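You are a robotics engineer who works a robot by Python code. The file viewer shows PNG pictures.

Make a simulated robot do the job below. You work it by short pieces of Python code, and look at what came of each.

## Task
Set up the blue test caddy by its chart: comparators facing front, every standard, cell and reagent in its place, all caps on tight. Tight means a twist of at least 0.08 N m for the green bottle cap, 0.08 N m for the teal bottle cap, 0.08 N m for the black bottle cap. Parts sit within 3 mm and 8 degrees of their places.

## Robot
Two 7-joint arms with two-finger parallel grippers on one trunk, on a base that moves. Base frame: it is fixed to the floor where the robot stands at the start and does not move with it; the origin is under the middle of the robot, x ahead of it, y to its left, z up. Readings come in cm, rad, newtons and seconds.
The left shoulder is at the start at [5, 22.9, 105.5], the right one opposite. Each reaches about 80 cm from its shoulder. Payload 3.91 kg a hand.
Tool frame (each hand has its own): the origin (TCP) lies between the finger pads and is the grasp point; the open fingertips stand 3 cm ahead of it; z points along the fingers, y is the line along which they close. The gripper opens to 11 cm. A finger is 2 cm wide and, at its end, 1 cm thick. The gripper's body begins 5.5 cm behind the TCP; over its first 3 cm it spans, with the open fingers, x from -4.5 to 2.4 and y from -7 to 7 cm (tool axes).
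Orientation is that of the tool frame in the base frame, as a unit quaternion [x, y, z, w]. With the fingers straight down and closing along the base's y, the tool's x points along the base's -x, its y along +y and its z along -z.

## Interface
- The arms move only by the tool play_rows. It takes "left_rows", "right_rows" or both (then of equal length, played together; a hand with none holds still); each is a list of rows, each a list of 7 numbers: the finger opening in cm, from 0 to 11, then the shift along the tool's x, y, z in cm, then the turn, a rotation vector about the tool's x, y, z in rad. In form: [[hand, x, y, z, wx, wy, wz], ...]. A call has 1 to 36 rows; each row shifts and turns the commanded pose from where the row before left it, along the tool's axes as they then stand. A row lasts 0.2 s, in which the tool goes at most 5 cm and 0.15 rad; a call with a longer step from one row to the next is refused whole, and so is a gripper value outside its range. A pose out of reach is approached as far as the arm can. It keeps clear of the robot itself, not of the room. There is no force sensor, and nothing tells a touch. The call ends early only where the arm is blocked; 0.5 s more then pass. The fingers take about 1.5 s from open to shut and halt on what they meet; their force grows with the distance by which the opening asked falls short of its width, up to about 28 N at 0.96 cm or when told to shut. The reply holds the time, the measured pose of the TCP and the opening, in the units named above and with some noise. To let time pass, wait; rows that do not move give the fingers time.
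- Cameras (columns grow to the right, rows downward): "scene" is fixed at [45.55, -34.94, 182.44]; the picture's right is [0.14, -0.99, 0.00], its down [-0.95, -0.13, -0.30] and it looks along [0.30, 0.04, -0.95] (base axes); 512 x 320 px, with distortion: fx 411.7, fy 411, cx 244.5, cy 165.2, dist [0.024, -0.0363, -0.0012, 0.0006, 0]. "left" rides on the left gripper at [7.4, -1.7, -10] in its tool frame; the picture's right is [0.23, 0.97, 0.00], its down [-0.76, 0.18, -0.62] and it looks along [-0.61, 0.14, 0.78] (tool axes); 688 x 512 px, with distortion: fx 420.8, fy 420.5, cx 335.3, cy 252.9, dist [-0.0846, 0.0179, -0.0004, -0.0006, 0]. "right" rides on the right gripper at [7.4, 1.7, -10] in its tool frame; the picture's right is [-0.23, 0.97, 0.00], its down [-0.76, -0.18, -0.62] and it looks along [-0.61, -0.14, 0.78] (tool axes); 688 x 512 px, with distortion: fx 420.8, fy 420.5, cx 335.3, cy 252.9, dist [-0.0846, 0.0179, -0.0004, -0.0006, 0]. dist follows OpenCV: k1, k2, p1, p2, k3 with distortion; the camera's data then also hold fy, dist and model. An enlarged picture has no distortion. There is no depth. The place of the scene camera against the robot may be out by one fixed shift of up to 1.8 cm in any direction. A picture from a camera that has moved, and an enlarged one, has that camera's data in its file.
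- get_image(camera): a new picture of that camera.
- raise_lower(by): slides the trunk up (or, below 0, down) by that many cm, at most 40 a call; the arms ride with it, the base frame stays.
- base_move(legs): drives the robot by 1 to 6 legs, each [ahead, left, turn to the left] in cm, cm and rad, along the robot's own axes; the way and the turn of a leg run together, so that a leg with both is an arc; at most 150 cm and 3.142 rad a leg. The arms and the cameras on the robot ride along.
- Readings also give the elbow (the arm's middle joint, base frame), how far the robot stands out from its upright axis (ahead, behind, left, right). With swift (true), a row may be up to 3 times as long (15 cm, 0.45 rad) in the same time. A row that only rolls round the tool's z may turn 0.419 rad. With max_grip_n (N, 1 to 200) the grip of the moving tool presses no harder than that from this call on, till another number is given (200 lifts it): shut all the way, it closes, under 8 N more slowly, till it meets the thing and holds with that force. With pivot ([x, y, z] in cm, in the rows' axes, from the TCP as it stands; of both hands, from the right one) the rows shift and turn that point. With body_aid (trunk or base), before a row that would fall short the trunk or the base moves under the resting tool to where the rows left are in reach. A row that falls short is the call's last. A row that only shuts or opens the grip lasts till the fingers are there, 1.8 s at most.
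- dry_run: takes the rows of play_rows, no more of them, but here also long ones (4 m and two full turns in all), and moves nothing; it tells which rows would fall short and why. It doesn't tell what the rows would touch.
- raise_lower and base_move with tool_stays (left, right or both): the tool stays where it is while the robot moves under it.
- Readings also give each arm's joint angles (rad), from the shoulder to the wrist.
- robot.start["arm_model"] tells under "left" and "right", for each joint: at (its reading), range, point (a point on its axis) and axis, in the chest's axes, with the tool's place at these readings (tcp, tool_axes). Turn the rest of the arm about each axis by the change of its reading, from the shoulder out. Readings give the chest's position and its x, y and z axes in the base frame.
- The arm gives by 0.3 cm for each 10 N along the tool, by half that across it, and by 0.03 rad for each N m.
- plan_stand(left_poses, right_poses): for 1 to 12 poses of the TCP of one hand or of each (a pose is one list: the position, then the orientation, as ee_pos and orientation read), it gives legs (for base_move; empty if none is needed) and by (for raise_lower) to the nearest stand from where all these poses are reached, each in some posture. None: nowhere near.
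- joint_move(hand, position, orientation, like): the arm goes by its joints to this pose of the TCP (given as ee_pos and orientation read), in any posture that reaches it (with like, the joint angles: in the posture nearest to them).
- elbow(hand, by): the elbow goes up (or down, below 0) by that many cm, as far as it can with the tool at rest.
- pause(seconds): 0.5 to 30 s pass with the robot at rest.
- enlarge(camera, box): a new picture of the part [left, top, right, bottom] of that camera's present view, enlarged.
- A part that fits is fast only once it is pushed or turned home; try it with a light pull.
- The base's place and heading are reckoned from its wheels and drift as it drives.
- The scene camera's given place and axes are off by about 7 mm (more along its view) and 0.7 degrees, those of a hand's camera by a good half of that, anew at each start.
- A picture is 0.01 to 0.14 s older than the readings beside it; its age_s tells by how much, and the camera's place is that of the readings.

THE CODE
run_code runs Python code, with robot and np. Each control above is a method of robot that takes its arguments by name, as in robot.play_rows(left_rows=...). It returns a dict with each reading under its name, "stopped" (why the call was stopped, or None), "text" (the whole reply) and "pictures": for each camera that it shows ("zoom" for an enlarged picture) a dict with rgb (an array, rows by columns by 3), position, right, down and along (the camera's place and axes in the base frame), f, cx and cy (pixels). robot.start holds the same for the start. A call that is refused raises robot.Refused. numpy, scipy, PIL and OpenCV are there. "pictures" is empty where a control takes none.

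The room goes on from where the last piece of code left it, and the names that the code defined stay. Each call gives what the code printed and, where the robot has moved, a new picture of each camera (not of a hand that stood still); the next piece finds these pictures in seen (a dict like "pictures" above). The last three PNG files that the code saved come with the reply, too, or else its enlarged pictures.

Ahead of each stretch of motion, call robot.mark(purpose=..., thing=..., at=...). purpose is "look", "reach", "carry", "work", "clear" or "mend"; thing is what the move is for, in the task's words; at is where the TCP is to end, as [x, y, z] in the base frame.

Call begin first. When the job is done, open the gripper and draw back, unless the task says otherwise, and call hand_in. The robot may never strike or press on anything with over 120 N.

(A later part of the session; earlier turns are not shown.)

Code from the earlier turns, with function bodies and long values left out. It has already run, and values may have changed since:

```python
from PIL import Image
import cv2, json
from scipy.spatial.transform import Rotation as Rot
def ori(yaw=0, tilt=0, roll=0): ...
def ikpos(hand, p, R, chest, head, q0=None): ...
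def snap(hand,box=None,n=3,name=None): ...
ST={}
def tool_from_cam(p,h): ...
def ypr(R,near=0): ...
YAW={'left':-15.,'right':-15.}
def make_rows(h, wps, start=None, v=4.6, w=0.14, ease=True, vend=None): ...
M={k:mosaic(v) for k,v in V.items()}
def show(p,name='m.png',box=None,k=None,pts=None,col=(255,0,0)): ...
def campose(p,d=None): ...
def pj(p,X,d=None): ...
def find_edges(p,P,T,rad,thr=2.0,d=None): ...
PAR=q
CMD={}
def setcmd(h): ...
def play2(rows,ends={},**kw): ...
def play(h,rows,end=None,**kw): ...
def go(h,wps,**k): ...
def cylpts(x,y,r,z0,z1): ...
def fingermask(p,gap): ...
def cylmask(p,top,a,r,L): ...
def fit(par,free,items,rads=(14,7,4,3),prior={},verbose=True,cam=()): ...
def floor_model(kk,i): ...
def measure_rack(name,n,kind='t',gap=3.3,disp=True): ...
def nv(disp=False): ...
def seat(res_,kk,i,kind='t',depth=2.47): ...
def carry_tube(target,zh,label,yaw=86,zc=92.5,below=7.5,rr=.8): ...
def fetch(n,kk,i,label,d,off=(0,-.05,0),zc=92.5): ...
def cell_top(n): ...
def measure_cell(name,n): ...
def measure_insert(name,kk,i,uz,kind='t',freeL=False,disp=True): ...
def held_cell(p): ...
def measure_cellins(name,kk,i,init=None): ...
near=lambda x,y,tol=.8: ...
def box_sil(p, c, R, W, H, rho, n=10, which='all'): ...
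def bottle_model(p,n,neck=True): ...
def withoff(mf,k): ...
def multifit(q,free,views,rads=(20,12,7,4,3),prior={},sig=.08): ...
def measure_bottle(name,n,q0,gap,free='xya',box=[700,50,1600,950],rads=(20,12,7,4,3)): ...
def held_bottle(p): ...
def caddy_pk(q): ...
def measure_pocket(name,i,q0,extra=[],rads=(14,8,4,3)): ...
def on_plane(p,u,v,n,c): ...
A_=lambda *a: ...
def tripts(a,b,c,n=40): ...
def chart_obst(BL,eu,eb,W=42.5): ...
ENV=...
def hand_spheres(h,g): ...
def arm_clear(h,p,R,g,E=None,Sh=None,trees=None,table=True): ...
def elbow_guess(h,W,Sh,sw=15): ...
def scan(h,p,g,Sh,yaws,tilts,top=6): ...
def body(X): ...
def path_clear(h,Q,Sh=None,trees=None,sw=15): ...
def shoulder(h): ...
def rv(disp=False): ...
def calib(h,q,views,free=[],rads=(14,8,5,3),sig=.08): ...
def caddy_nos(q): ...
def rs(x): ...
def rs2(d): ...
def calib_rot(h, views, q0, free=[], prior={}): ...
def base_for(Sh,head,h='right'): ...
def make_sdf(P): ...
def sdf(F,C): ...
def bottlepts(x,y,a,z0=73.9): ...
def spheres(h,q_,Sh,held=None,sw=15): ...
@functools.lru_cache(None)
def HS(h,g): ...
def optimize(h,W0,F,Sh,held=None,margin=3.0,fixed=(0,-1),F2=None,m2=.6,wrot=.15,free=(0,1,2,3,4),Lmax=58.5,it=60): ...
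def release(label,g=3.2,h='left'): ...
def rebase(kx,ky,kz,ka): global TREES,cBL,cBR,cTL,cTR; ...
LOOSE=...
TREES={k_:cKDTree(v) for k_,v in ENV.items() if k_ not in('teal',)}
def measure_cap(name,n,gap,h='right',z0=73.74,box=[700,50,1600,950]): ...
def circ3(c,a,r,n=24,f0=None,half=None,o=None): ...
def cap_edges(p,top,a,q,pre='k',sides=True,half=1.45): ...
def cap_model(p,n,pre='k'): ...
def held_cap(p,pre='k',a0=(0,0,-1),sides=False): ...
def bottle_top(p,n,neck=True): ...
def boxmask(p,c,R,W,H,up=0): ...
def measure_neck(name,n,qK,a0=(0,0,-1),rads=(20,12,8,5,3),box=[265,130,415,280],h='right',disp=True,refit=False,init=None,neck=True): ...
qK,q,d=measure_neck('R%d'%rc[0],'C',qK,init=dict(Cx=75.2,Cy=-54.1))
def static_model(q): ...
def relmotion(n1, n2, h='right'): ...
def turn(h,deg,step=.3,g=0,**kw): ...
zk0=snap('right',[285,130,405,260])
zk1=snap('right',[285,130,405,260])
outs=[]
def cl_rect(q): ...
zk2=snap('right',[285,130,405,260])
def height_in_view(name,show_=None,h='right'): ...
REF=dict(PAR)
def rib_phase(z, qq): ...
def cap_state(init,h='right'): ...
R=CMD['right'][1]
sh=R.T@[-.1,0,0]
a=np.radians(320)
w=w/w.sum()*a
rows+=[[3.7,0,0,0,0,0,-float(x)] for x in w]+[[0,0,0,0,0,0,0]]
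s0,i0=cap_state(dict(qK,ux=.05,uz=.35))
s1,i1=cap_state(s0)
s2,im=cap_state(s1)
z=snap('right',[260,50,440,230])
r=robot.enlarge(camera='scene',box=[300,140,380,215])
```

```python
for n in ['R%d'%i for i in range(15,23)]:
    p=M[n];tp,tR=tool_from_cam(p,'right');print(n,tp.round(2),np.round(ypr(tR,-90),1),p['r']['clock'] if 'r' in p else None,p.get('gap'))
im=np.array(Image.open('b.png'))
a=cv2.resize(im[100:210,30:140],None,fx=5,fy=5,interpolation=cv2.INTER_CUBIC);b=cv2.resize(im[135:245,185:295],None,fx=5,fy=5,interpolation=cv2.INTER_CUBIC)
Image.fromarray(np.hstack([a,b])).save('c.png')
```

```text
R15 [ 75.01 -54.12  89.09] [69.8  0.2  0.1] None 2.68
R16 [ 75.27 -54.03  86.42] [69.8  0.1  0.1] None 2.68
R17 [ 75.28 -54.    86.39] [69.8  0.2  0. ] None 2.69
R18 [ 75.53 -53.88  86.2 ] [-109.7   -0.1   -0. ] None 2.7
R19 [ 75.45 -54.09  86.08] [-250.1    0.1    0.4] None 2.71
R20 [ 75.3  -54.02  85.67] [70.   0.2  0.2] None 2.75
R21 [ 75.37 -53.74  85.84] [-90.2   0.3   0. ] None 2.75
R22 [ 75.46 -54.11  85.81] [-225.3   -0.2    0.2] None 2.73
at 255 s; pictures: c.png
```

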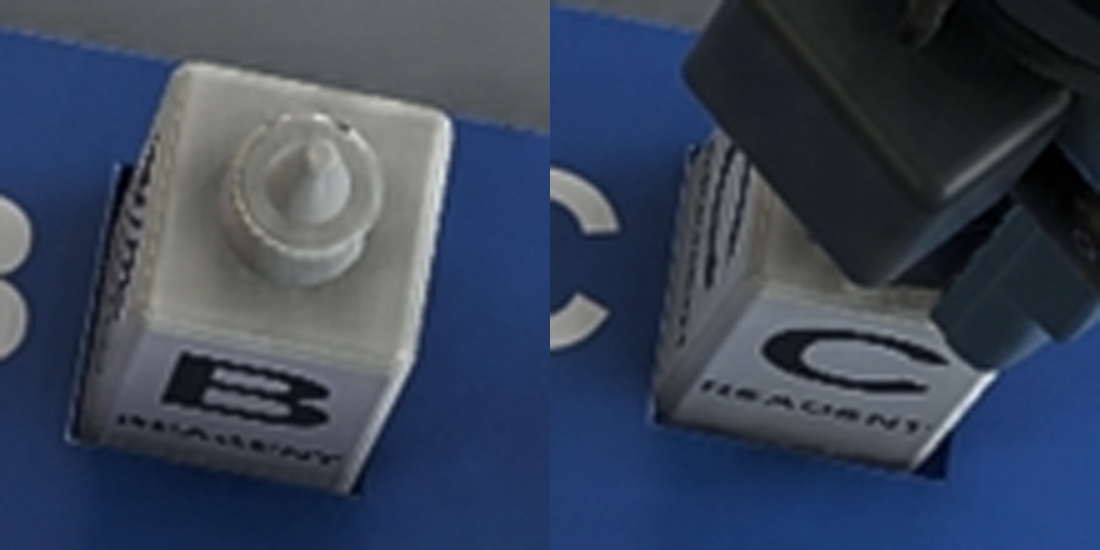

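```python
def cap_gap(name,init,n='C',g0=.5,disp=None,h='right'):
    p=M[name];p['mask']=fingermask(p,2.7)&False;hc=held_cap(p)
    qq,_=fit(init,['ux','uy','uz','ua','ub'],[(p,hc)],rads=(10,6,4,3),prior=dict(ua=(-.5,.7),ub=(0,.7)),verbose=False)
    top,a=hc.geom(qq);p['mask']=fingermask(p,2.7)|cylmask(p,top,a,1.45,3.0)
    bot=top-a*3.0
    def mf(q):
        R=Rot.from_euler('z',q['ba'],degrees=True).as_matrix();c=bot+A_(q['dx'],q['dy'],-q['gap'])
        P,T=box_sil(p,c,R,q['Wb'],3.0,q['rho'],n=20)
        low=(P[:,2]<c[2]-2.7)&(np.abs(T[:,2])<.5);P=P.copy();P[low]+=[1e5,0,-1e3]
        return P,T
    q,_=fit(dict(qq,ba=-3.7,gap=g0,dx=0,dy=0),['ba','gap','dx','dy'],[(p,mf)],rads=(14,8,5,3),prior=dict(dx=(0,.03),dy=(0,.03),ba=(-3.7,2)))
    print(name,'cap bottom',bot.round(2),'lean',np.degrees(a[:2]).round(1),'gap',round(q['gap'],2))
    if disp: show(p,disp,[700,100,1400,850],1.,[(pj(p,hc(qq)[0]),(255,0,0)),(pj(p,mf(q)[0]),(0,255,0))])
    return qq,q
for n,uz in [('R17',.76),('R18',.76),('R19',.76),('R20',.46),('R21',.46),('R22',.46)]:
    cap_gap(n,dict(s1,uz=uz,ux=0,uy=0,ua=-.5,ub=0),disp={'R17':'a.png','R19':'b.png','R22':'c.png'}.get(n))
```

```text
ba=-3.587  gap=0.771  dx=-0.007  dy=0.009 | n,px [(18, 0.03)]
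R17 cap bottom [ 75.32 -54.03  82.59] lean [-0.6 -1.6] gap 0.77
ba=-3.679  gap=0.504  dx=0.014  dy=-0.016 | n,px [(16, 0.34)]
R18 cap bottom [ 75.52 -53.85  82.62] lean [0.8 1.5] gap 0.5
ba=-4.583  gap=1.239  dx=-0.024  dy=-0.013 | n,px [(19, 0.43)]
R19 cap bottom [ 75.43 -54.12  82.57] lean [ 1.6 -2.3] gap 1.24
ba=-3.691  gap=0.436  dx=0.005  dy=-0.005 | n,px [(15, 0.05)]
R20 cap bottom [ 75.29 -54.02  82.2 ] lean [-0.1 -2. ] gap 0.44
ba=-4.626  gap=0.231  dx=0.013  dy=-0.018 | n,px [(36, 0.47)]
R21 cap bottom [ 75.35 -53.78  82.36] lean [0.5 2.4] gap 0.23
ba=-4.412  gap=7.660  dx=-0.036  dy=-0.014 | n,px [(15, 0.61)]
R22 cap bottom [ 75.45 -54.15  82.37] lean [ 2.4 -1. ] gap 7.66
at 255 s; pictures: a.png, b.png, c.png
```

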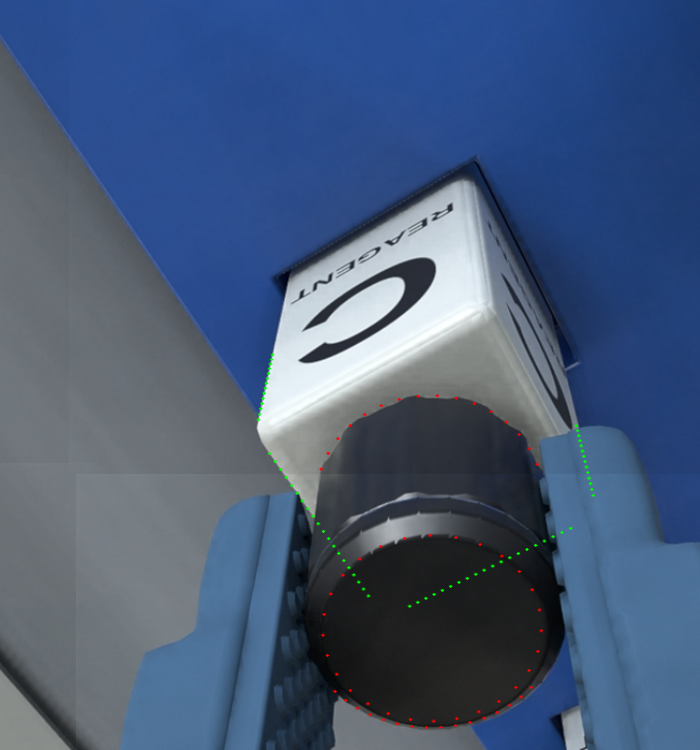

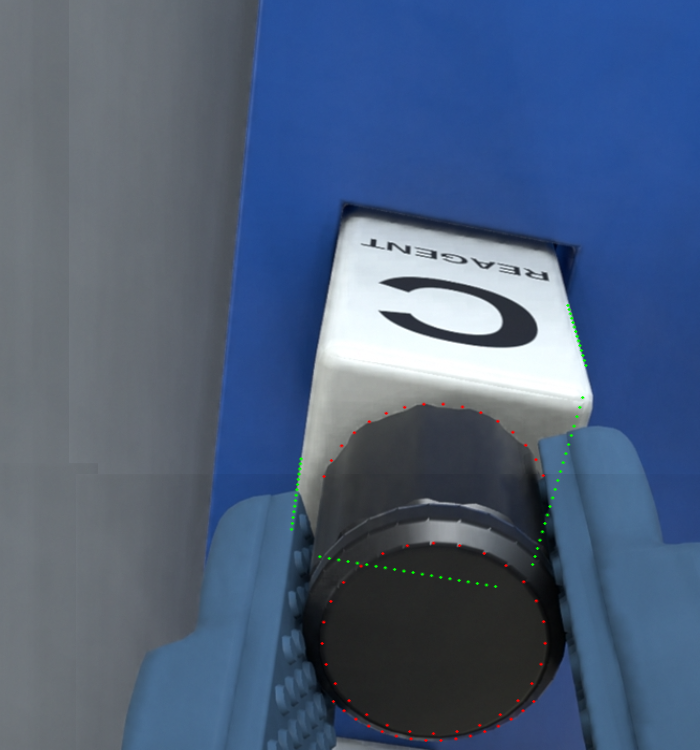

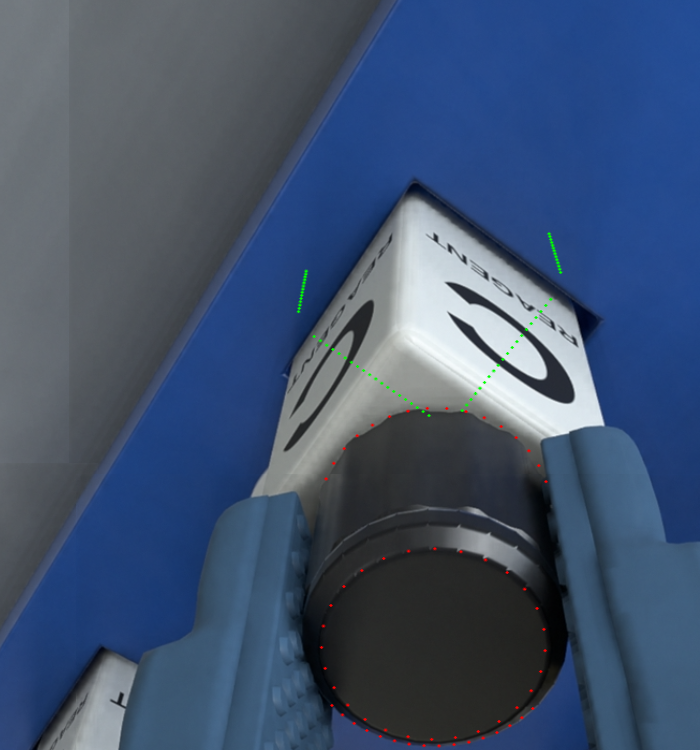

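```python
from scipy.ndimage import map_coordinates, gaussian_filter
from scipy.optimize import least_squares
def face_pts(pose,k,U,V):
    # pose: shoulder centre xyz, yaw deg, leans ; face k normal at yaw+90k ; U along face (right seen from outside), V up from shoulder
    R=Rot.from_rotvec(np.radians([pose[4],pose[5],0])).as_matrix()@Rot.from_euler('z',pose[3]+90*k,degrees=True).as_matrix()
    L=np.stack([np.full(U.size,PAR['Wb']/2),U.ravel(),V.ravel()],1);return L@R.T+pose[:3],R[:,0]
UU,VV=np.meshgrid(np.arange(-1.45,1.451,.02),np.arange(-.5,-4.7,-.03))
def rectify(p,pose,k,sig=1.):
    P,nn=face_pts(pose,k,UU,VV);uv=pj(p,P);g=gaussian_filter(p['rgb'].astype(float).mean(2),sig)
    return map_coordinates(g,[uv[:,1],uv[:,0]],order=1).reshape(UU.shape)
def vis_faces(p,pose,thr=.12):
    o=campose(p)[0];out=[]
    for k in range(4):
        P,nn=face_pts(pose,k,A_(0.),A_(-2.5));d=o-P[0];c=d@nn/np.linalg.norm(d)
        if c>thr: out.append((c,k))
    return [k for c,k in sorted(out,reverse=True)]
pose17=A_(75.31,-54.02,81.85,-3.6,0,0)
ims=[]
for n,ps in [('R17',pose17),('R18',A_(75.52,-53.85,82,-3.7,0,0)),('R19',A_(75.43,-54.12,82,-4.5,0,0)),('R20',A_(75.29,-54.02,81.8,-3.7,0,0)),('R21',A_(75.35,-53.78,82.1,-4.6,0,0)),('R22',A_(75.45,-54.15,82.1,-4.5,0,0))]:
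    ks=vis_faces(M[n],ps);print(n,ks);ims.append(rectify(M[n],ps,ks[0]))
Image.fromarray(cv2.resize(np.hstack(ims),None,fx=1.4,fy=2.1).clip(0,255).astype(np.uint8)).save('a.png')
```

```text
R17 [3]
R18 [1]
R19 [3]
R20 [3]
R21 [1]
R22 [3, 0]
at 255 s; pictures: a.png
```

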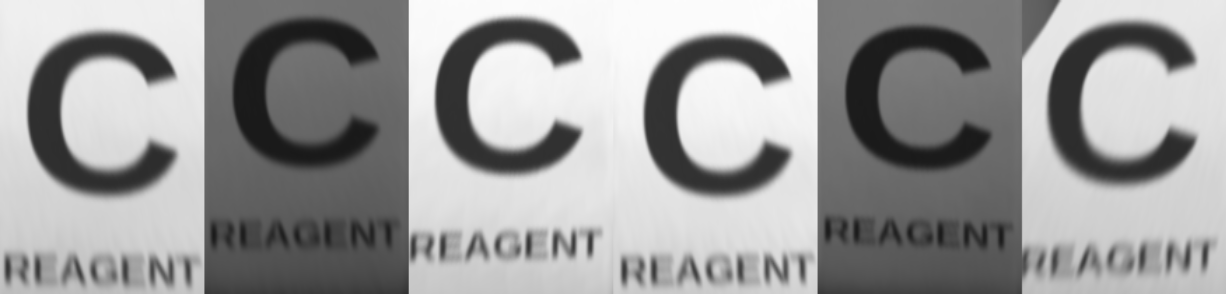

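```python
def hp(I): 
    J=I/gaussian_filter(np.maximum(I,1),25,mode='nearest');return (J-J.mean())/J.std()
TPL={'C':rectify(M['R17'],pose17,3,1.)}
def label_fit(p,pose0,tpl,ks=None,bot=None,sigs=(6,3,1.5)):
    ks=ks or vis_faces(p,pose0,.1);g0=p['rgb'].astype(float).mean(2);x=pose0.copy()
    m=(np.abs(UU)<1.4)
    for sg in sigs:
        g=gaussian_filter(g0,.8);T=gaussian_filter(hp(tpl),sg)
        def res(x):
            out=[]
            for k in ks:
                P,_=face_pts(x,k,UU,VV);uv=pj(p,P);I=map_coordinates(g,[uv[:,1],uv[:,0]],order=1).reshape(UU.shape)
                out.append((gaussian_filter(hp(I),sg)-T)[m][::3])
            out.append(np.array([x[4]/3,x[5]/3])*.5)
            if bot is not None: out.append((x[:2]-bot[:2])/.05*.5)
            return np.concatenate(out)
        r=least_squares(res,x,x_scale=[.05,.05,.1,1,1,1],diff_step=None,loss='soft_l1',f_scale=.3,jac=lambda x:np.stack([(res(x+d)-res(x-d))/(2*d.sum()) for d in np.diag([.005,.005,.01,.1,.1,.1])],1),max_nfev=15);x=r.x
    return x,np.sqrt(np.mean(r.fun**2))
bots={'R17':A_(75.32,-54.03,82.59),'R18':A_(75.52,-53.85,82.62),'R19':A_(75.43,-54.12,82.57),'R20':A_(75.29,-54.02,82.2),'R21':A_(75.35,-53.78,82.36),'R22':A_(75.45,-54.15,82.37)}
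for n,b in bots.items():
    x,e=label_fit(M[n],A_(b[0],b[1],b[2]-.4,-4,0,0),TPL['C'],bot=b,ks=[3] if n=='R22' else None);print(n,x.round(2),'gap',round(b[2]-x[2],2),'err',round(e,3))
```

```text
R17 [ 75.31 -54.02  81.85  -3.6    0.01  -0.  ] gap 0.74 err 0.02
R18 [ 75.48 -53.9   81.99  -3.54  -1.18   0.66] gap 0.63 err 0.055
R19 [ 75.39 -54.03  81.94  -3.53   0.59   1.14] gap 0.63 err 0.055
R20 [ 75.33 -54.    81.7   -3.25   0.16  -0.04] gap 0.5 err 0.03
R21 [ 75.34 -53.86  81.96  -5.18  -2.1    0.5 ] gap 0.4 err 0.069
R22 [ 75.34 -54.04  81.87  -3.47  -0.15   1.08] gap 0.5 err 0.245
at 255 s; pictures: none, as the robot has not moved
```

```python
def turn_rows(deg,g,step=.3):
    a=np.radians(deg);n=int(np.ceil(abs(a)/step))+1;w=np.ones(n);w[0]=w[-1]=.5;w=w/w.sum()*a
    return [[g,0,0,0,0,0,float(x)] for x in w]
robot.mark(purpose='work',thing='black bottle cap',at=CMD['right'][0].round(1).tolist())
rows=[[3.7,0,0,0,0,0,0]]+turn_rows(-295,3.7,.4)
r=play2({'right':rows},{'right':np.r_[0,0,0,YAW['right']+295]})
nm=rv();p=M[nm];hc=held_cap(p)
qq,_=fit(dict(s1,uz=.7,ux=0,uy=0,ua=-.5,ub=0),['ux','uy','uz','ua','ub'],[(p,hc)],rads=(14,10,6,4,3),prior=dict(ua=(-.5,.7),ub=(0,.7)))
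top,a=hc.geom(qq);b=top-3*a
x,e=label_fit(p,A_(b[0],b[1],b[2]-.3,-4,0,0),TPL['C'],bot=b);print(nm,b.round(2),x.round(2),'gap',round(b[2]-x[2],2),e)
show(p,'a.png',[700,100,1400,850],1.,pj(p,hc(qq)[0]))
```

```text
right t 258.5 cmd [ 75.39 -53.95  85.88] [70. -0.  0.] | cam-cmd [-0.18 -0.03  0.02] ee-cmd [-0.13  0.19  0.11] dang [0.35 0.09 0.13] gap 3.72 q [1.76, 1.19, -1.8, 2.24, -1.55, 1.48, -2.72] trunk 105.25
ux=0.212  uy=0.020  uz=0.749  ua=-1.495  ub=-0.289 | n,px [(45, 0.82)]
R23 [ 75.13 -54.09  82.15] [ 75.15 -54.07  81.91  -3.36   0.1   -0.1 ] gap 0.24 0.029196660529666043
at 259 s; pictures: scene, right, a.png
```

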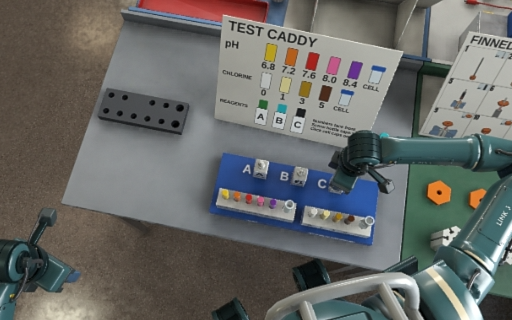

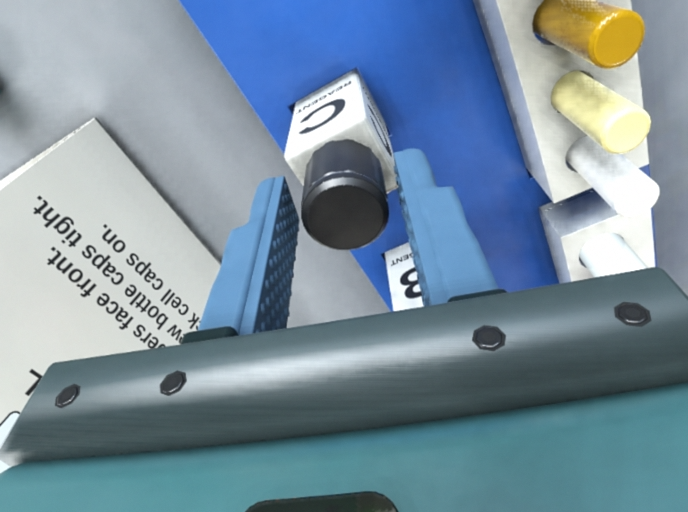

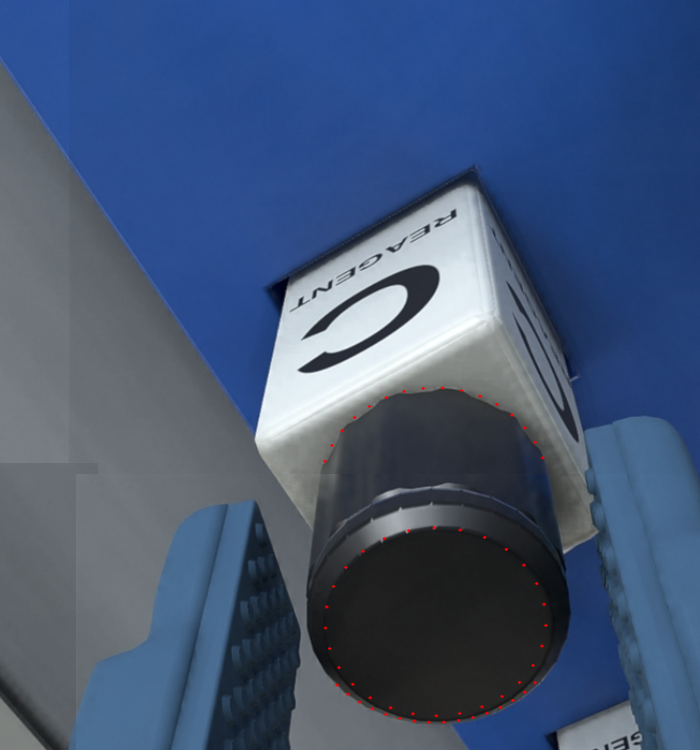

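```python
robot.mark(purpose='work',thing='black bottle cap',at=CMD['right'][0].round(1).tolist())
r=play('right',[[3.4,.1,0,0,0,0,0],[0,0,0,0,0,0,0]],max_grip_n=12)
def ribs(init,h='right',pre='k'):
    z=snap(h,[285,130,405,260]);hc=held_cap(z,pre)
    qq,_=fit(init,['ux','uy','uz','ua','ub'],[(z,hc)],rads=(14,8,5,3),prior=dict(ua=(-.5,.7),ub=(0,.7)))
    print('ribs',rib_phase(z,qq));return qq,z
s3,z3=ribs(qq)
r=turn('right',195,max_grip_n=12)
s4,z4=ribs(s3)
Image.fromarray(np.hstack([z3['rgb'][:,60:520],z4['rgb'][:,60:520]])).save('a.png')
```

```text
right t 259.6 cmd [ 75.35 -54.04  85.88] [70. -0.  0.] | cam-cmd [-0.13 -0.19 -0.01] ee-cmd [-0.05  0.07  0.02] dang [-0.16  0.23  0.13] gap 2.76 q [1.76, 1.19, -1.8, 2.25, -1.55, 1.49, -2.72] trunk 105.24
ux=0.620  uy=0.117  uz=0.050  ua=-3.418  ub=0.862 | n,px [(34, 0.86)]
ribs (16, np.float64(7.1), np.float64(1.63))
right t 262.6 cmd [ 75.35 -54.04  85.88] [-125.   -0.    0.] | cam-cmd [0.14 0.1  0.04] ee-cmd [-0.03  0.14  0.01] dang [0.2  0.01 0.11] gap 2.76 q [1.77, 1.19, -1.8, 2.25, -1.54, 1.49, 0.69] trunk 105.12
ux=0.867  uy=0.157  uz=-0.320  ua=-4.369  ub=-0.104 | n,px [(36, 1.1)]
ribs (16, np.float64(6.9), np.float64(1.98))
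at 263 s; pictures: scene, right, a.png
```

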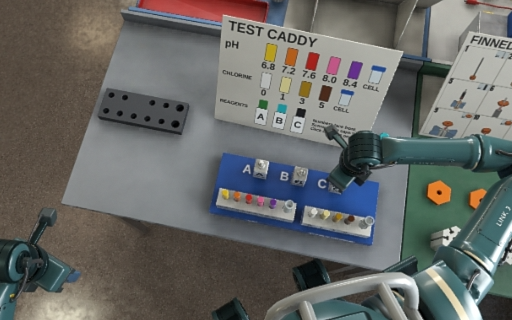

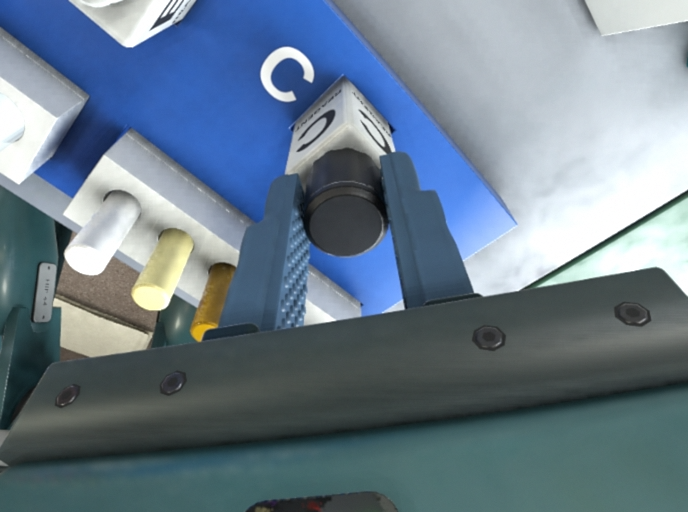

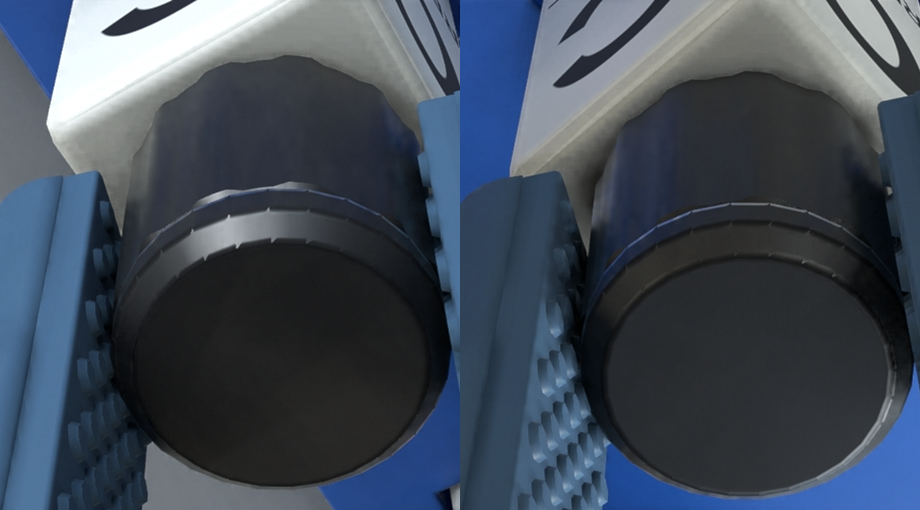

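```python
def ribs(h='right',pre='k',uz=.7,init=None):
    z=snap(h,[285,130,405,260]);return ribs_in(z,pre,uz,init)
def ribs_in(z,pre='k',uz=.7,init=None):
    hc=held_cap(z,pre);best=None
    for ux in(-.15,0,.15,.3):
        q0=dict(init or s1,ux=ux,uy=0,uz=uz,ua=-1,ub=0)
        qq,_=fit(q0,['ux','uy','uz','ua','ub'],[(z,hc)],rads=(10,6,4,3),prior=dict(ua=(-.5,.7),ub=(0,.7),uz=(uz,.1)),verbose=False)
        P,T=hc(qq);e,n,ok=find_edges(z,P,T,3);d=np.abs(((pj(z,P)-e)*n).sum(1));sc=(ok&(d<1.5)).sum()
        if best is None or sc>best[0]: best=(sc,qq)
    qq=best[1];print(best[0],{k:round(float(qq[k]),2) for k in ['ux','uy','uz','ua','ub']},'ribs',rib_phase(z,qq));return qq,z
s3,_=ribs_in(z3);s4,_=ribs_in(z4)
r=turn('right',105,max_grip_n=12)
s5,z5=ribs()
Image.fromarray(np.hstack([z4['rgb'][:,60:520],z5['rgb'][:,60:520]])).save('a.png')
```

```text
31 {'ux': 0.06, 'uy': -0.05, 'uz': 0.69, 'ua': -0.74, 'ub': 0.05} ribs (12, np.float64(-7.1), np.float64(2.39))
43 {'ux': -0.11, 'uy': 0.0, 'uz': 0.74, 'ua': -1.69, 'ub': -0.71} ribs (12, np.float64(-13.1), np.float64(1.63))
right t 264.6 cmd [ 75.35 -54.04  85.88] [-230.   -0.    0.] | cam-cmd [-0.05 -0.22 -0.01] ee-cmd [-0.08  0.09  0.02] dang [0.12 0.04 0.13] gap 2.7 q [1.74, 1.19, -1.78, 2.25, -1.56, 1.48, 2.52] trunk 105.65
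46 {'ux': -0.01, 'uy': -0.01, 'uz': 0.83, 'ua': -0.32, 'ub': -0.44} ribs (12, np.float64(5.0), np.float64(2.26))
at 265 s; pictures: scene, right, a.png
```

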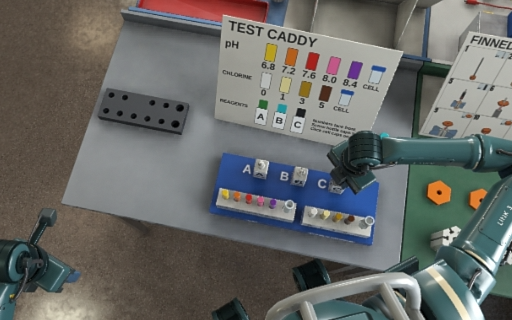

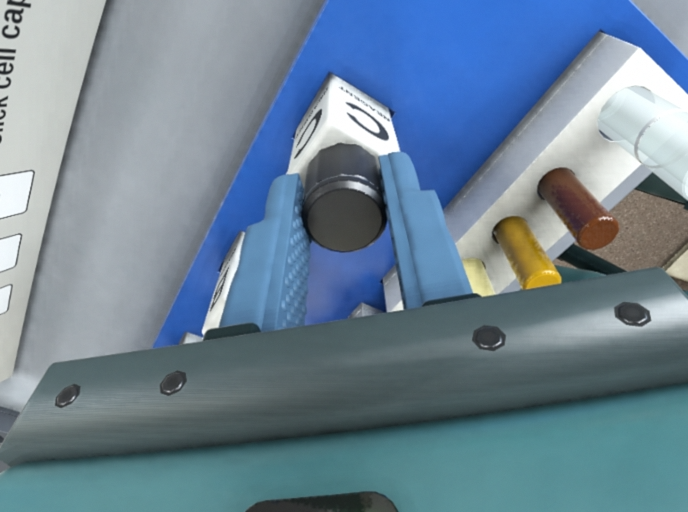

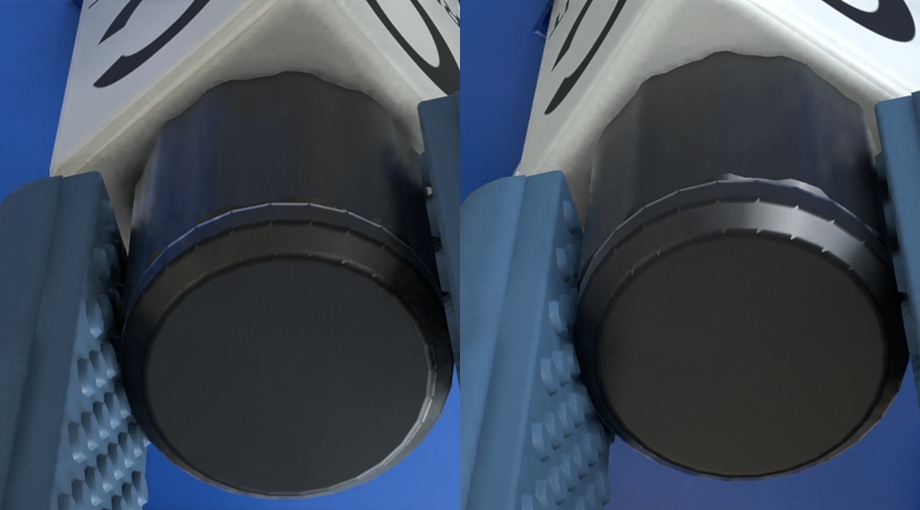

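```python
r=play2({'right':[[0,0,0,0,0,0,0]]+turn_rows(18,0,.12)},{'right':np.r_[0,0,0,YAW['right']-18]},max_grip_n=18)
print(r['right_orientation'],r['right_joint angles'])
s6,z6=ribs(uz=.78)
Image.fromarray(np.hstack([z5['rgb'][:,60:520],z6['rgb'][:,60:520]])).save('a.png')
```

```text
right t 266.1 cmd [ 75.35 -54.04  85.88] [-248.   -0.    0.] | cam-cmd [-0.1  -0.23  0.02] ee-cmd [-0.21  0.03  0.03] dang [0.03 0.18 0.05] gap 2.7 q [1.72, 1.19, -1.77, 2.25, -1.56, 1.49, 2.83] trunk 105.65
[0.829, -0.559, 0.0, 0.0] [1.721, 1.194, -1.768, 2.25, -1.564, 1.492, 2.834]
32 {'ux': -0.01, 'uy': 0.03, 'uz': 0.61, 'ua': 0.59, 'ub': 0.45} ribs (12, np.float64(6.3), np.float64(2.18))
at 266 s; pictures: scene, right, a.png
```

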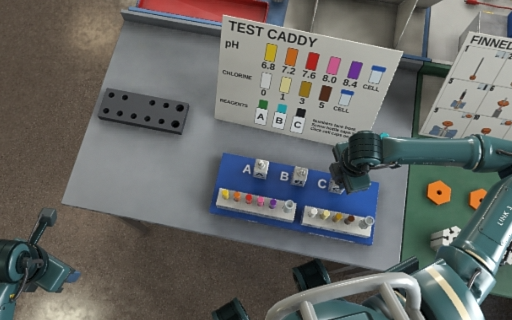

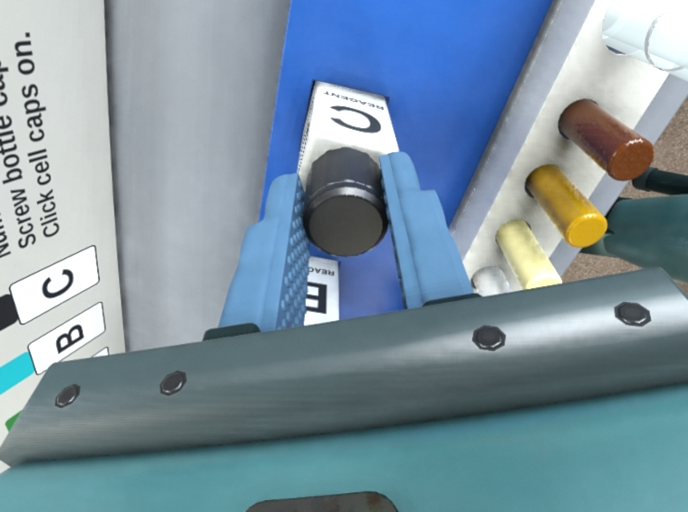

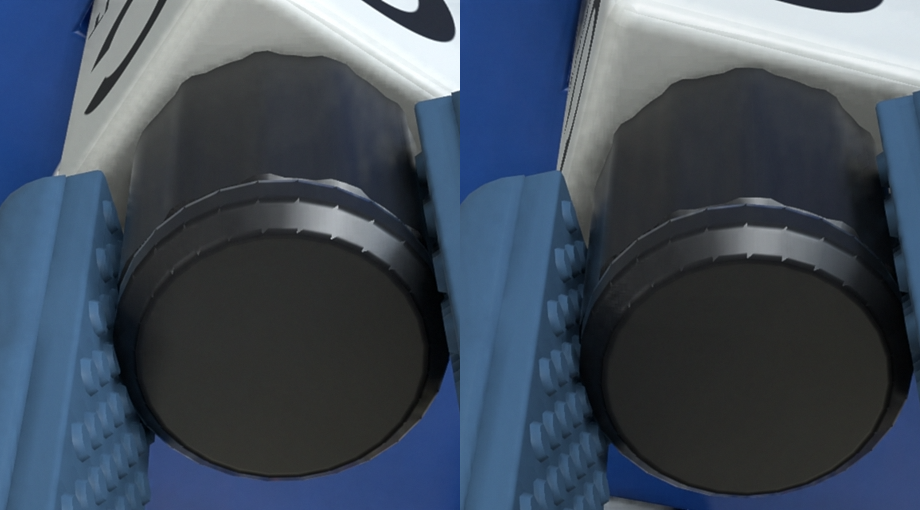

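```python
def rim_trace(z,thr=None):
    g=gaussian_filter(z['rgb'].astype(float).mean(2),1.);xs=np.arange(205,470);ys=[]
    for x in xs:
        col=g[20:190,x];d=-np.diff(col);i=int(np.argmax(d))
        if 0<i<len(d)-1: o=(d[i-1]-d[i+1])/(2*(d[i-1]-2*d[i]+d[i+1])+1e-9)
        else:o=0
        ys.append(20+i+.5+o)
    return xs,np.array(ys)
import matplotlib
```

```text
Traceback (most recent call last):
  File "code143", line 9, in <module>
    import matplotlib
ModuleNotFoundError: No module named 'matplotlib'
at 266 s; pictures: none, as the robot has not moved
```

```python
def rim_trace(z):
    g=gaussian_filter(z['rgb'].astype(float).mean(2),1.);xs=np.arange(215,465);ys=[]
    for x in xs:
        col=g[20:190,x];d=-np.diff(col);i=int(np.argmax(d))
        o=(d[i-1]-d[i+1])/(2*(d[i-1]-2*d[i]+d[i+1])+1e-9) if 0<i<len(d)-1 else 0
        ys.append(20+i+.5+o)
    return xs,np.array(ys)
def rim_phase(z,uz=.7):
    xs,ys=rim_trace(z);tp,tR=tool_from_cam(z,z['hand']);o,Rc=campose(z)
    D=np.c_[(xs-z['cx'])/z['f'],(ys-z['cy'])/z['f'],np.ones(len(xs))]@Rc.T
    ot=(o-tp)@tR;Dt=D@tR;t=(uz+3.-ot[2])/Dt[:,2];P=(ot+Dt*t[:,None])[:,:2]
    def f(x):
        v=P-x[:2];a=np.arctan2(v[:,1],v[:,0]);return np.hypot(*v.T)-(1.39+x[2]*np.cos(12*a)+x[3]*np.sin(12*a))
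    r=least_squares(f,[0,0,0,0],loss='cauchy',f_scale=.01);x=r.x;v=P-x[:2]
    return np.degrees(np.arctan2(x[3],x[2]))/12,np.hypot(x[2],x[3]),x[:2],np.degrees(np.arctan2(v[:,1],v[:,0])),np.hypot(*v.T)
can=np.full((640,900,3),255,np.uint8)
for i,(z,yw) in enumerate([(z3,70),(z4,-125),(z5,-230),(z6,-248)]):
    ph,am,c,a,rr=rim_phase(z);print(yw,'phase',round(ph,1),'amp',round(am,3),c.round(2),'world',round((yw-ph)%30,1))
    for aa,r_ in zip(a,rr): cv2.circle(can,(int(450+aa*6),int(80+160*i-(r_-1.39)*1500)),1,(0,0,0),-1)
for k in range(-60,61,30): cv2.line(can,(450+k*6,0),(450+k*6,640),(200,0,0),1)
Image.fromarray(can).save('a.png')
```

```text
70 phase -9.4 amp 0.024 [ 0.   -0.01] world 19.4
-125 phase -11.4 amp 0.025 [-0.16 -0.  ] world 6.4
-230 phase 5.8 amp 0.021 [0.04 0.01] world 4.2
-248 phase -13.7 amp 0.024 [-0.13  0.  ] world 5.7
at 266 s; pictures: a.png
```

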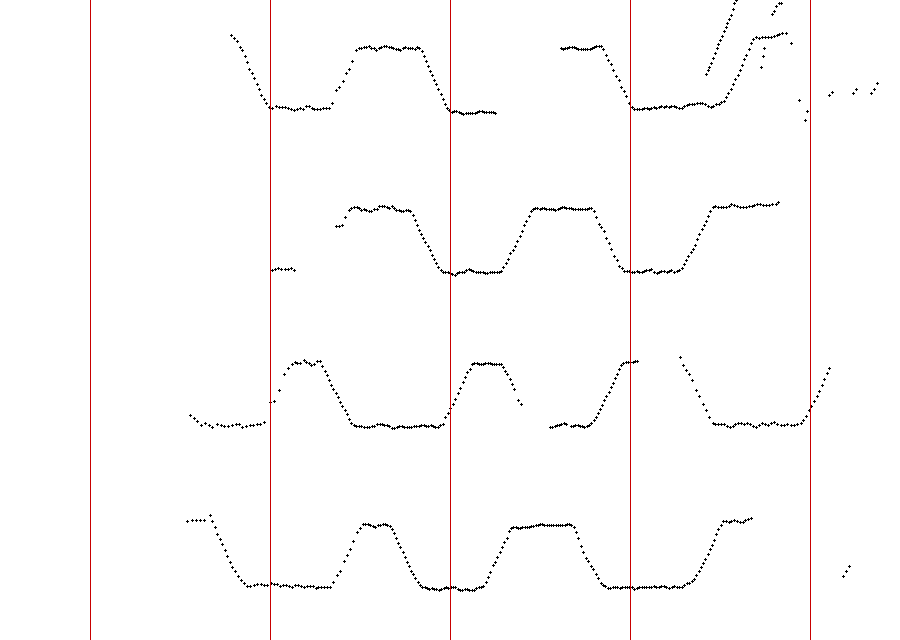

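```python
from scipy.spatial import cKDTree
for k,v in ENV.items(): print(k,v.shape,v.min(0).round(1),v.max(0).round(1))
Sh=shoulder('right');print(Sh)
T0={k:TREES[k] for k in ['chart','chart2','cells','AB','Cb']}
for t in [0,8,12,16,20,25,-10,-15,-20]:
    row=[]
    for y in range(90,-271,-20):
        R=ori(y,t);p=A_(90.62,-66.15,76.75)-R[:,2]*.2;E,L=elbow_guess('right',p-19*R[:,2],Sh)
        c=arm_clear('right',p,R,4.0,E,Sh,T0);row.append(min(v[0] for v in c.values()))
    print(t,row)
print(list(range(90,-271,-20)))
```

```text
chart (9740, 3) [ 86.7 -62.3  73.8] [107.4 -18.4 100. ]
chart2 (9740, 3) [  92.1 -119.3   73.8] [111.4 -75.9 100. ]
chart3 (9740, 3) [119.8 -74.7  73.8] [139.3 -31.3 100. ]
rim (5200, 3) [ 111.1 -114.    73.7] [121.8  14.1  78. ]
cells (840, 3) [ 64.6 -62.2  79.6] [ 68.7 -25.3  85.1]
teal (60, 3) [ 89.3 -67.6  73.8] [ 92.  -64.9  77. ]
green (60, 3) [109.5 -57.3  73.8] [112.2 -54.6  77. ]
AB (1444, 3) [ 74. -46.  75.] [ 78.3 -32.4  84.4]
Cb (722, 3) [ 73.4 -56.   75. ] [ 77.1 -52.4  84.4]
[ 48.89231 -68.11132 105.64871]
0 [0.2, 0.5, 0.2, 0.7, -0.2, -0.6, -0.4, -0.6, 0.5, 0.7, -1.8, -0.7, 1.0, -0.2, -0.6, -0.4, -0.6, 0.5, 0.2]
8 [1.2, 1.5, 1.2, 1.2, 0.6, -0.7, -0.6, -0.4, -0.7, 0.2, -1.8, -0.6, 0.1, -0.6, -0.6, -0.6, 0.4, 1.2, 1.2]
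12 [1.7, 2.0, 1.7, 1.6, 1.0, -0.5, -0.7, -0.6, -0.6, -0.1, -1.3, -1.1, -0.3, -0.6, -0.7, -0.4, 0.9, 1.6, 1.7]
16 [2.2, 2.5, 2.2, 1.9, 1.4, -0.1, -0.4, -0.6, -0.6, -0.7, -1.3, -1.0, -1.3, -0.7, -0.6, -0.0, 1.6, 2.0, 2.2]
20 [2.7, 2.9, 2.2, 1.9, 1.6, 0.3, -0.5, -0.5, -0.7, -0.8, -1.1, -1.8, -2.6, -1.6, -0.7, 0.4, 1.2, 2.4, 2.7]
25 [3.4, 2.8, 2.2, 1.9, 1.6, 0.8, -0.8, -0.8, -0.6, -1.3, -1.6, -2.9, -4.2, -2.2, -0.6, 0.4, 0.3, 2.9, 3.4]
-10 [-0.7, -0.7, -0.7, -0.2, -0.5, -0.6, -0.4, 0.7, 2.2, 1.1, -0.7, -1.6, 0.4, 0.8, -0.7, -0.7, -0.3, -0.7, -0.7]
-15 [-0.5, -0.7, -0.7, -0.9, -0.7, -0.6, -0.1, 1.4, 2.8, 1.3, -0.2, -0.5, 0.9, 1.3, -0.2, -0.5, -0.6, -0.5, -0.5]
-20 [-0.7, -1.1, -1.8, -2.6, -1.6, -0.7, 0.4, 2.1, 2.7, 1.5, 0.7, 0.7, 1.7, 1.6, 0.3, -0.5, -0.5, -0.7, -0.7]
[90, 70, 50, 30, 10, -10, -30, -50, -70, -90, -110, -130, -150, -170, -190, -210, -230, -250, -270]
at 266 s; pictures: none, as the robot has not moved
```

```python
ENV['Cb']=np.vstack([ENV['Cb'],cylpts(75.25,-54.15,1.42,82,85.2)]);TREES['Cb']=cKDTree(ENV['Cb'])
def tilt_grasp(c,yaw,tilt,s=2.0,zc=1.9):
    R=ori(yaw,tilt);return A_(c[0],c[1],c[2]+zc)-R[:,2]*s,R
pg,Rg=tilt_grasp(A_(90.62,-66.15,73.77),-272,20);print(pg)
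ph_=pg+A_(-1.2,-.8,5.0)
p0=CMD['right'][0]
wps=[(p0+[0,0,3.8],(-248,0),3.9,3),(A_(80,-60.5,90.3),(-250,6),4.2),(ph_,(-272,20),4.4,3.5)]
rows,end,Q=make_rows('right',wps,start=CMD['right']);print(len(rows))
Q[:,6]=np.maximum(Q[:,6],3.9)
TR=dict(TREES,teal=cKDTree(ENV['teal']))
print(path_clear('right',Q[2:],Sh,TR))
rows2,_,Q2=make_rows('right',wps+[(pg,(-272,20),4.4,2)],start=CMD['right']);print(path_clear('right',Q2[-5:],Sh,TR))
print(robot.dry_run(right_rows=rows2)['text'])
q=np.array(ST['right_joint angles'])
for q_ in Q2:
    e,q=ikpos('right',q_[:3],ori(*q_[3:6]),ST['chest position'],.601,q);print(q_.round(1),round(e,2),q.round(2))
```

```text
[ 90.59612734 -66.83362359  77.54938524]
9
{'chart': (4.0, 'tip', 5), 'cells': (6.9, 'tip', 0), 'Cb': (1.8, 'tip', 0), 'teal': (2.5, 'tip', 6)}
{'chart': (3.4, 'plug', 3), 'chart2': (5.9, 'body', 2), 'teal': (0.6, 'tip', 2)}
every row is in reach
[  75.4  -54.    85.9 -248.     0.     0.     0. ] 0.0 [ 1.72  1.2  -1.77  2.25 -1.56  1.49  2.83]
[  75.4  -54.    87.4 -248.     0.     0.     1.6] 0.0 [ 1.75  1.2  -1.75  2.25 -1.52  1.53  2.83]
[  75.9  -54.8   89.9 -248.2    0.6    0.     4. ] 0.0 [ 1.8   1.24 -1.71  2.24 -1.46  1.58  2.79]
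[  78.4  -58.6   90.2 -249.2    3.9    0.     4.2] 0.0 [ 1.81  1.4  -1.7   2.2  -1.44  1.57  2.61]
[  81.1  -61.6   90.1 -251.3    7.6    0.     4.2] 0.0 [ 1.81  1.51 -1.7   2.12 -1.42  1.55  2.46]
[  83.5  -63.7   89.  -256.3   11.4    0.     4.3] 0.0 [ 1.79  1.57 -1.72  2.03 -1.41  1.48  2.39]
[  85.8  -65.5   87.2 -262.6   15.1    0.     4.3] 0.0 [ 1.76  1.62 -1.76  1.95 -1.39  1.39  2.36]
[  88.   -67.    84.9 -268.8   18.4    0.     4.4] 0.0 [ 1.73  1.64 -1.8   1.87 -1.37  1.27  2.34]
[  89.5  -67.6   82.2 -272.    20.     0.     4.4] 0.0 [ 1.68  1.62 -1.86  1.79 -1.36  1.16  2.31]
[  90.2  -67.6   80.4 -272.    20.     0.     4.4] 0.0 [ 1.65  1.59 -1.89  1.75 -1.35  1.1   2.28]
[  90.5  -67.2   78.5 -272.    20.     0.     4.4] 0.0 [ 1.62  1.56 -1.92  1.72 -1.34  1.04  2.27]
[  90.6  -66.8   77.5 -272.    20.     0.     4.4] 0.0 [ 1.61  1.54 -1.93  1.71 -1.34  1.01  2.27]
at 266 s; pictures: scene
```

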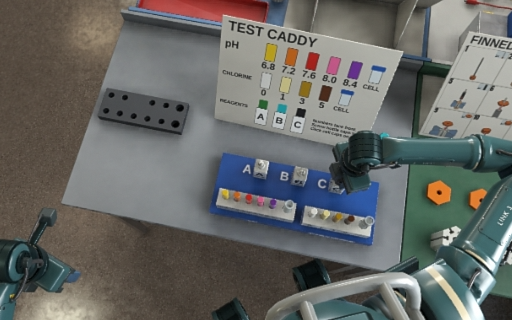

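```python
robot.mark(purpose='clear',thing='black bottle cap',at=(CMD['right'][0]+[0,0,3.8]).round(1).tolist())
r=play('right',[[0,0,0,.1,0,0,0],[3.9,0,0,0,0,0,0]])
nmC=rv()
robot.mark(purpose='reach',thing='teal bottle cap',at=pg.round(1).tolist())
r=go('right',wps)
nm=rv(True)
p=M[nmC];hc=held_cap(p)
qq,_=fit(dict(s1,uz=.75,ux=0,uy=0,ua=-.5,ub=0),['ux','uy','uz','ua','ub'],[(p,hc)],rads=(14,10,6,4,3),prior=dict(ua=(-.5,.7),ub=(0,.7)))
top,a=hc.geom(qq);b=top-3*a
x,e=label_fit(p,A_(b[0],b[1],b[2]-.2,-4,0,0),TPL['C'],bot=b);print(nmC,b.round(2),x.round(2),'gap',round(b[2]-x[2],2),e)
show(p,'a.png',[700,100,1400,850],1.,pj(p,hc(qq)[0]))
```

```text
right t 266.8 cmd [ 75.35 -54.04  85.78] [-248.   -0.    0.] | cam-cmd [ 0.06 -0.11  0.08] ee-cmd [-0.14  0.18  0.07] dang [0.06 0.07 0.06] gap 3.94 q [1.72, 1.19, -1.77, 2.25, -1.57, 1.49, 2.84] trunk 105.65
right t 269.1 cmd [ 89.4  -67.63  82.55] [-272.   20.   -0.] | cam-cmd [ 0.12 -0.13 -0.19] ee-cmd [ 0.14  0.19 -0.14] dang [-0.06  0.15 -0.2 ] gap 4.35 q [1.6, 1.62, -1.76, 1.8, -1.35, 1.17, 2.32] trunk 105.25
ux=0.100  uy=0.112  uz=0.804  ua=-2.158  ub=0.289 | n,px [(44, 0.67)]
R24 [ 75.31 -54.18  82.06] [ 75.3  -54.14  81.85  -5.85   0.13   0.02] gap 0.21 0.05920419323819891
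at 269 s; pictures: scene, right, R25.png, a.png
```

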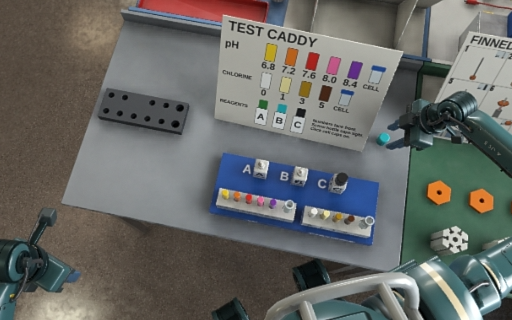

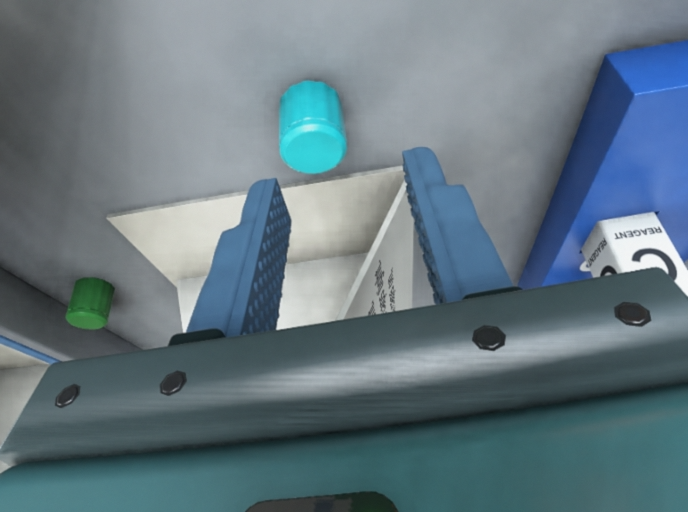

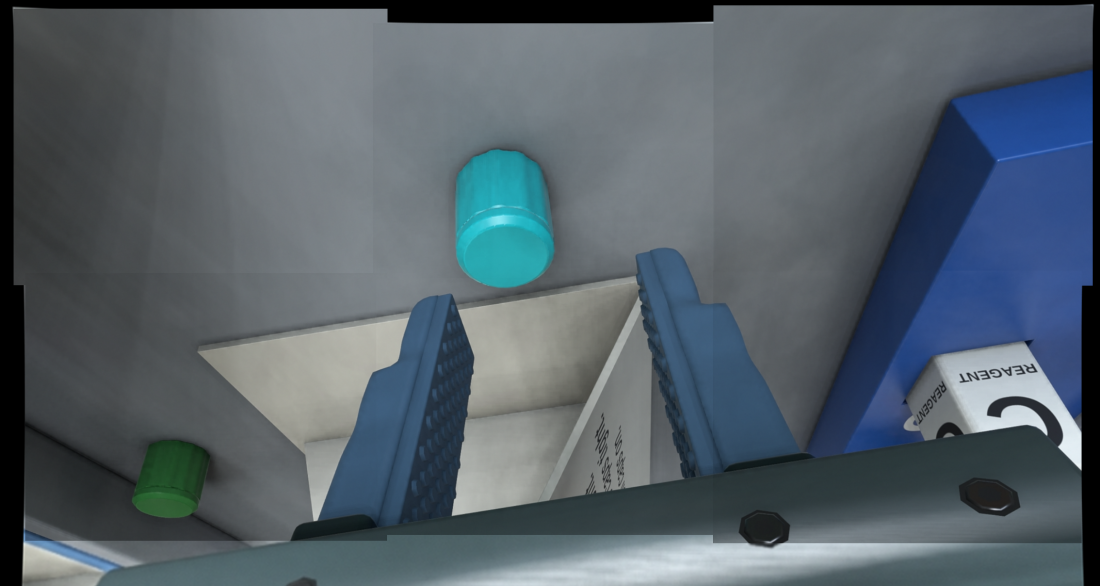

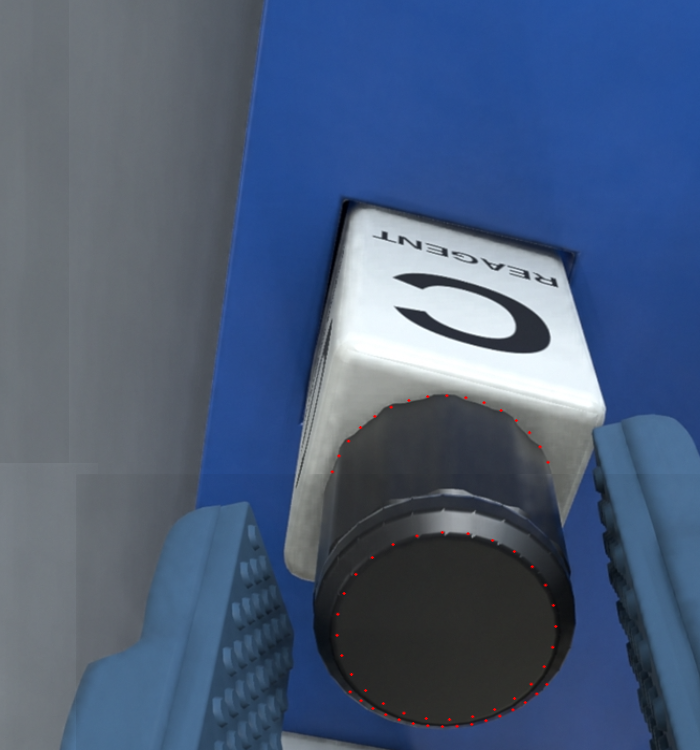

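```python
ct=measure_cap('R25','teal',4.35,z0=73.72)
im1=np.array(Image.open('b.png'))
cg=measure_cap('R25','green',4.35,z0=73.72,box=[150,750,650,1150])
Image.fromarray(im1).save('a.png');print(ct,cg)
tp,tR=tool_from_cam(M['R25'],'right');print(tp,ypr(tR,-272))
```

```text
tealx=90.783  tealy=-66.019 | n,px [(62, 0.78)]
tealx=90.780  tealy=-66.027  tealz=73.731  rk=1.422 | n,px [(59, 0.67)]
greenx=111.335  greeny=-55.550 | n,px [(62, 0.89)]
greenx=110.972  greeny=-55.887  greenz=73.926  rk=1.369 | n,px [(63, 0.36)]
[ 90.78338688 -66.01875974  73.72      ] [111.3347192  -55.55046533  73.72      ]
[ 89.51141381 -67.76773988  82.36159819] [-272.06141455   20.15425491   -0.19900068]
at 269 s; pictures: b.png, a.png
```

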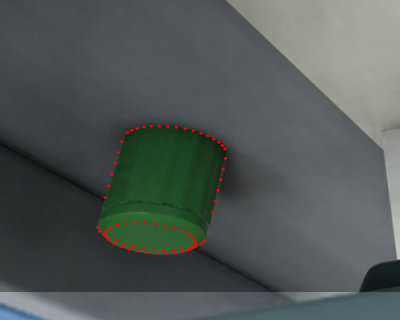

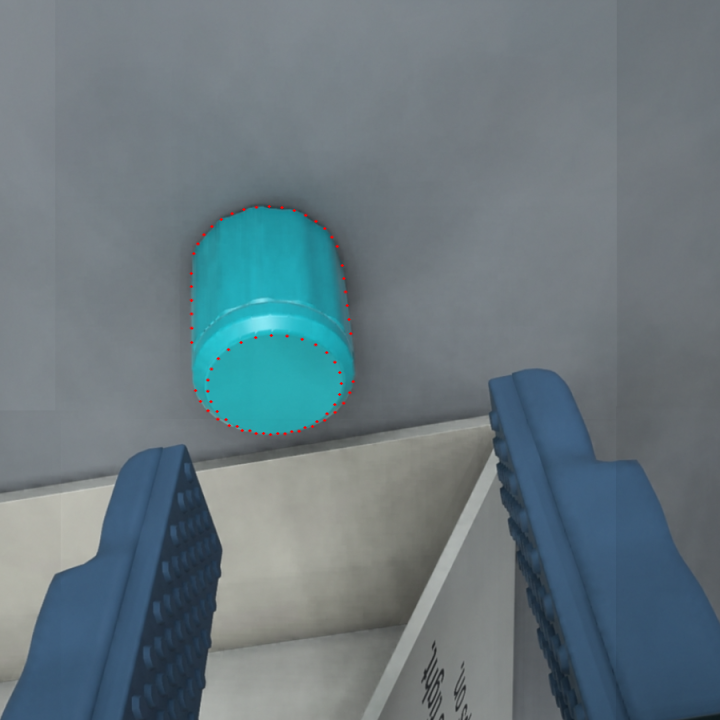

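```python
LOOSE['teal']=ct.copy();LOOSE['green']=A_(111.1,-55.75,73.75)
pg,Rg=tilt_grasp(ct,-272,20);pg=pg-A_(.08,-.05,-.12)
robot.mark(purpose='reach',thing='teal bottle cap',at=pg.round(1).tolist())
r=go('right',[(pg+[0,-.45,2.2],(-272,20),4.2,2.5),(pg,(-272,20),4.0,1.5)])
a0=A_(-np.sin(np.radians(20)),0,-np.cos(np.radians(20)))
z=snap('right',[265,110,415,280]);hc=held_cap(z,a0=a0)
qT,_=fit(dict(s1,ux=-.376,uy=0,uz=.966,ua=0,ub=0),['ux','uy','uz','ua','ub'],[(z,hc)],rads=(20,12,8,5,3),prior=dict(ua=(0,.3),ub=(0,.3)))
show(z,'a.png',None,1.2,pj(z,hc(qT)[0]))
```

```text
right t 270.2 cmd [ 90.68 -66.65  77.62] [-272.   20.    0.] | cam-cmd [-0.05 -0.15 -0.2 ] ee-cmd [ 0.01  0.07 -0.11] dang [-0.05  0.08  0.1 ] gap 4.07 q [1.5, 1.53, -1.82, 1.72, -1.34, 1.02, 2.28] trunk 105.25
ux=-0.476  uy=-0.123  uz=0.826  ua=-0.700  ub=0.055 | n,px [(53, 1.21)]
at 270 s; pictures: scene, right, a.png
```

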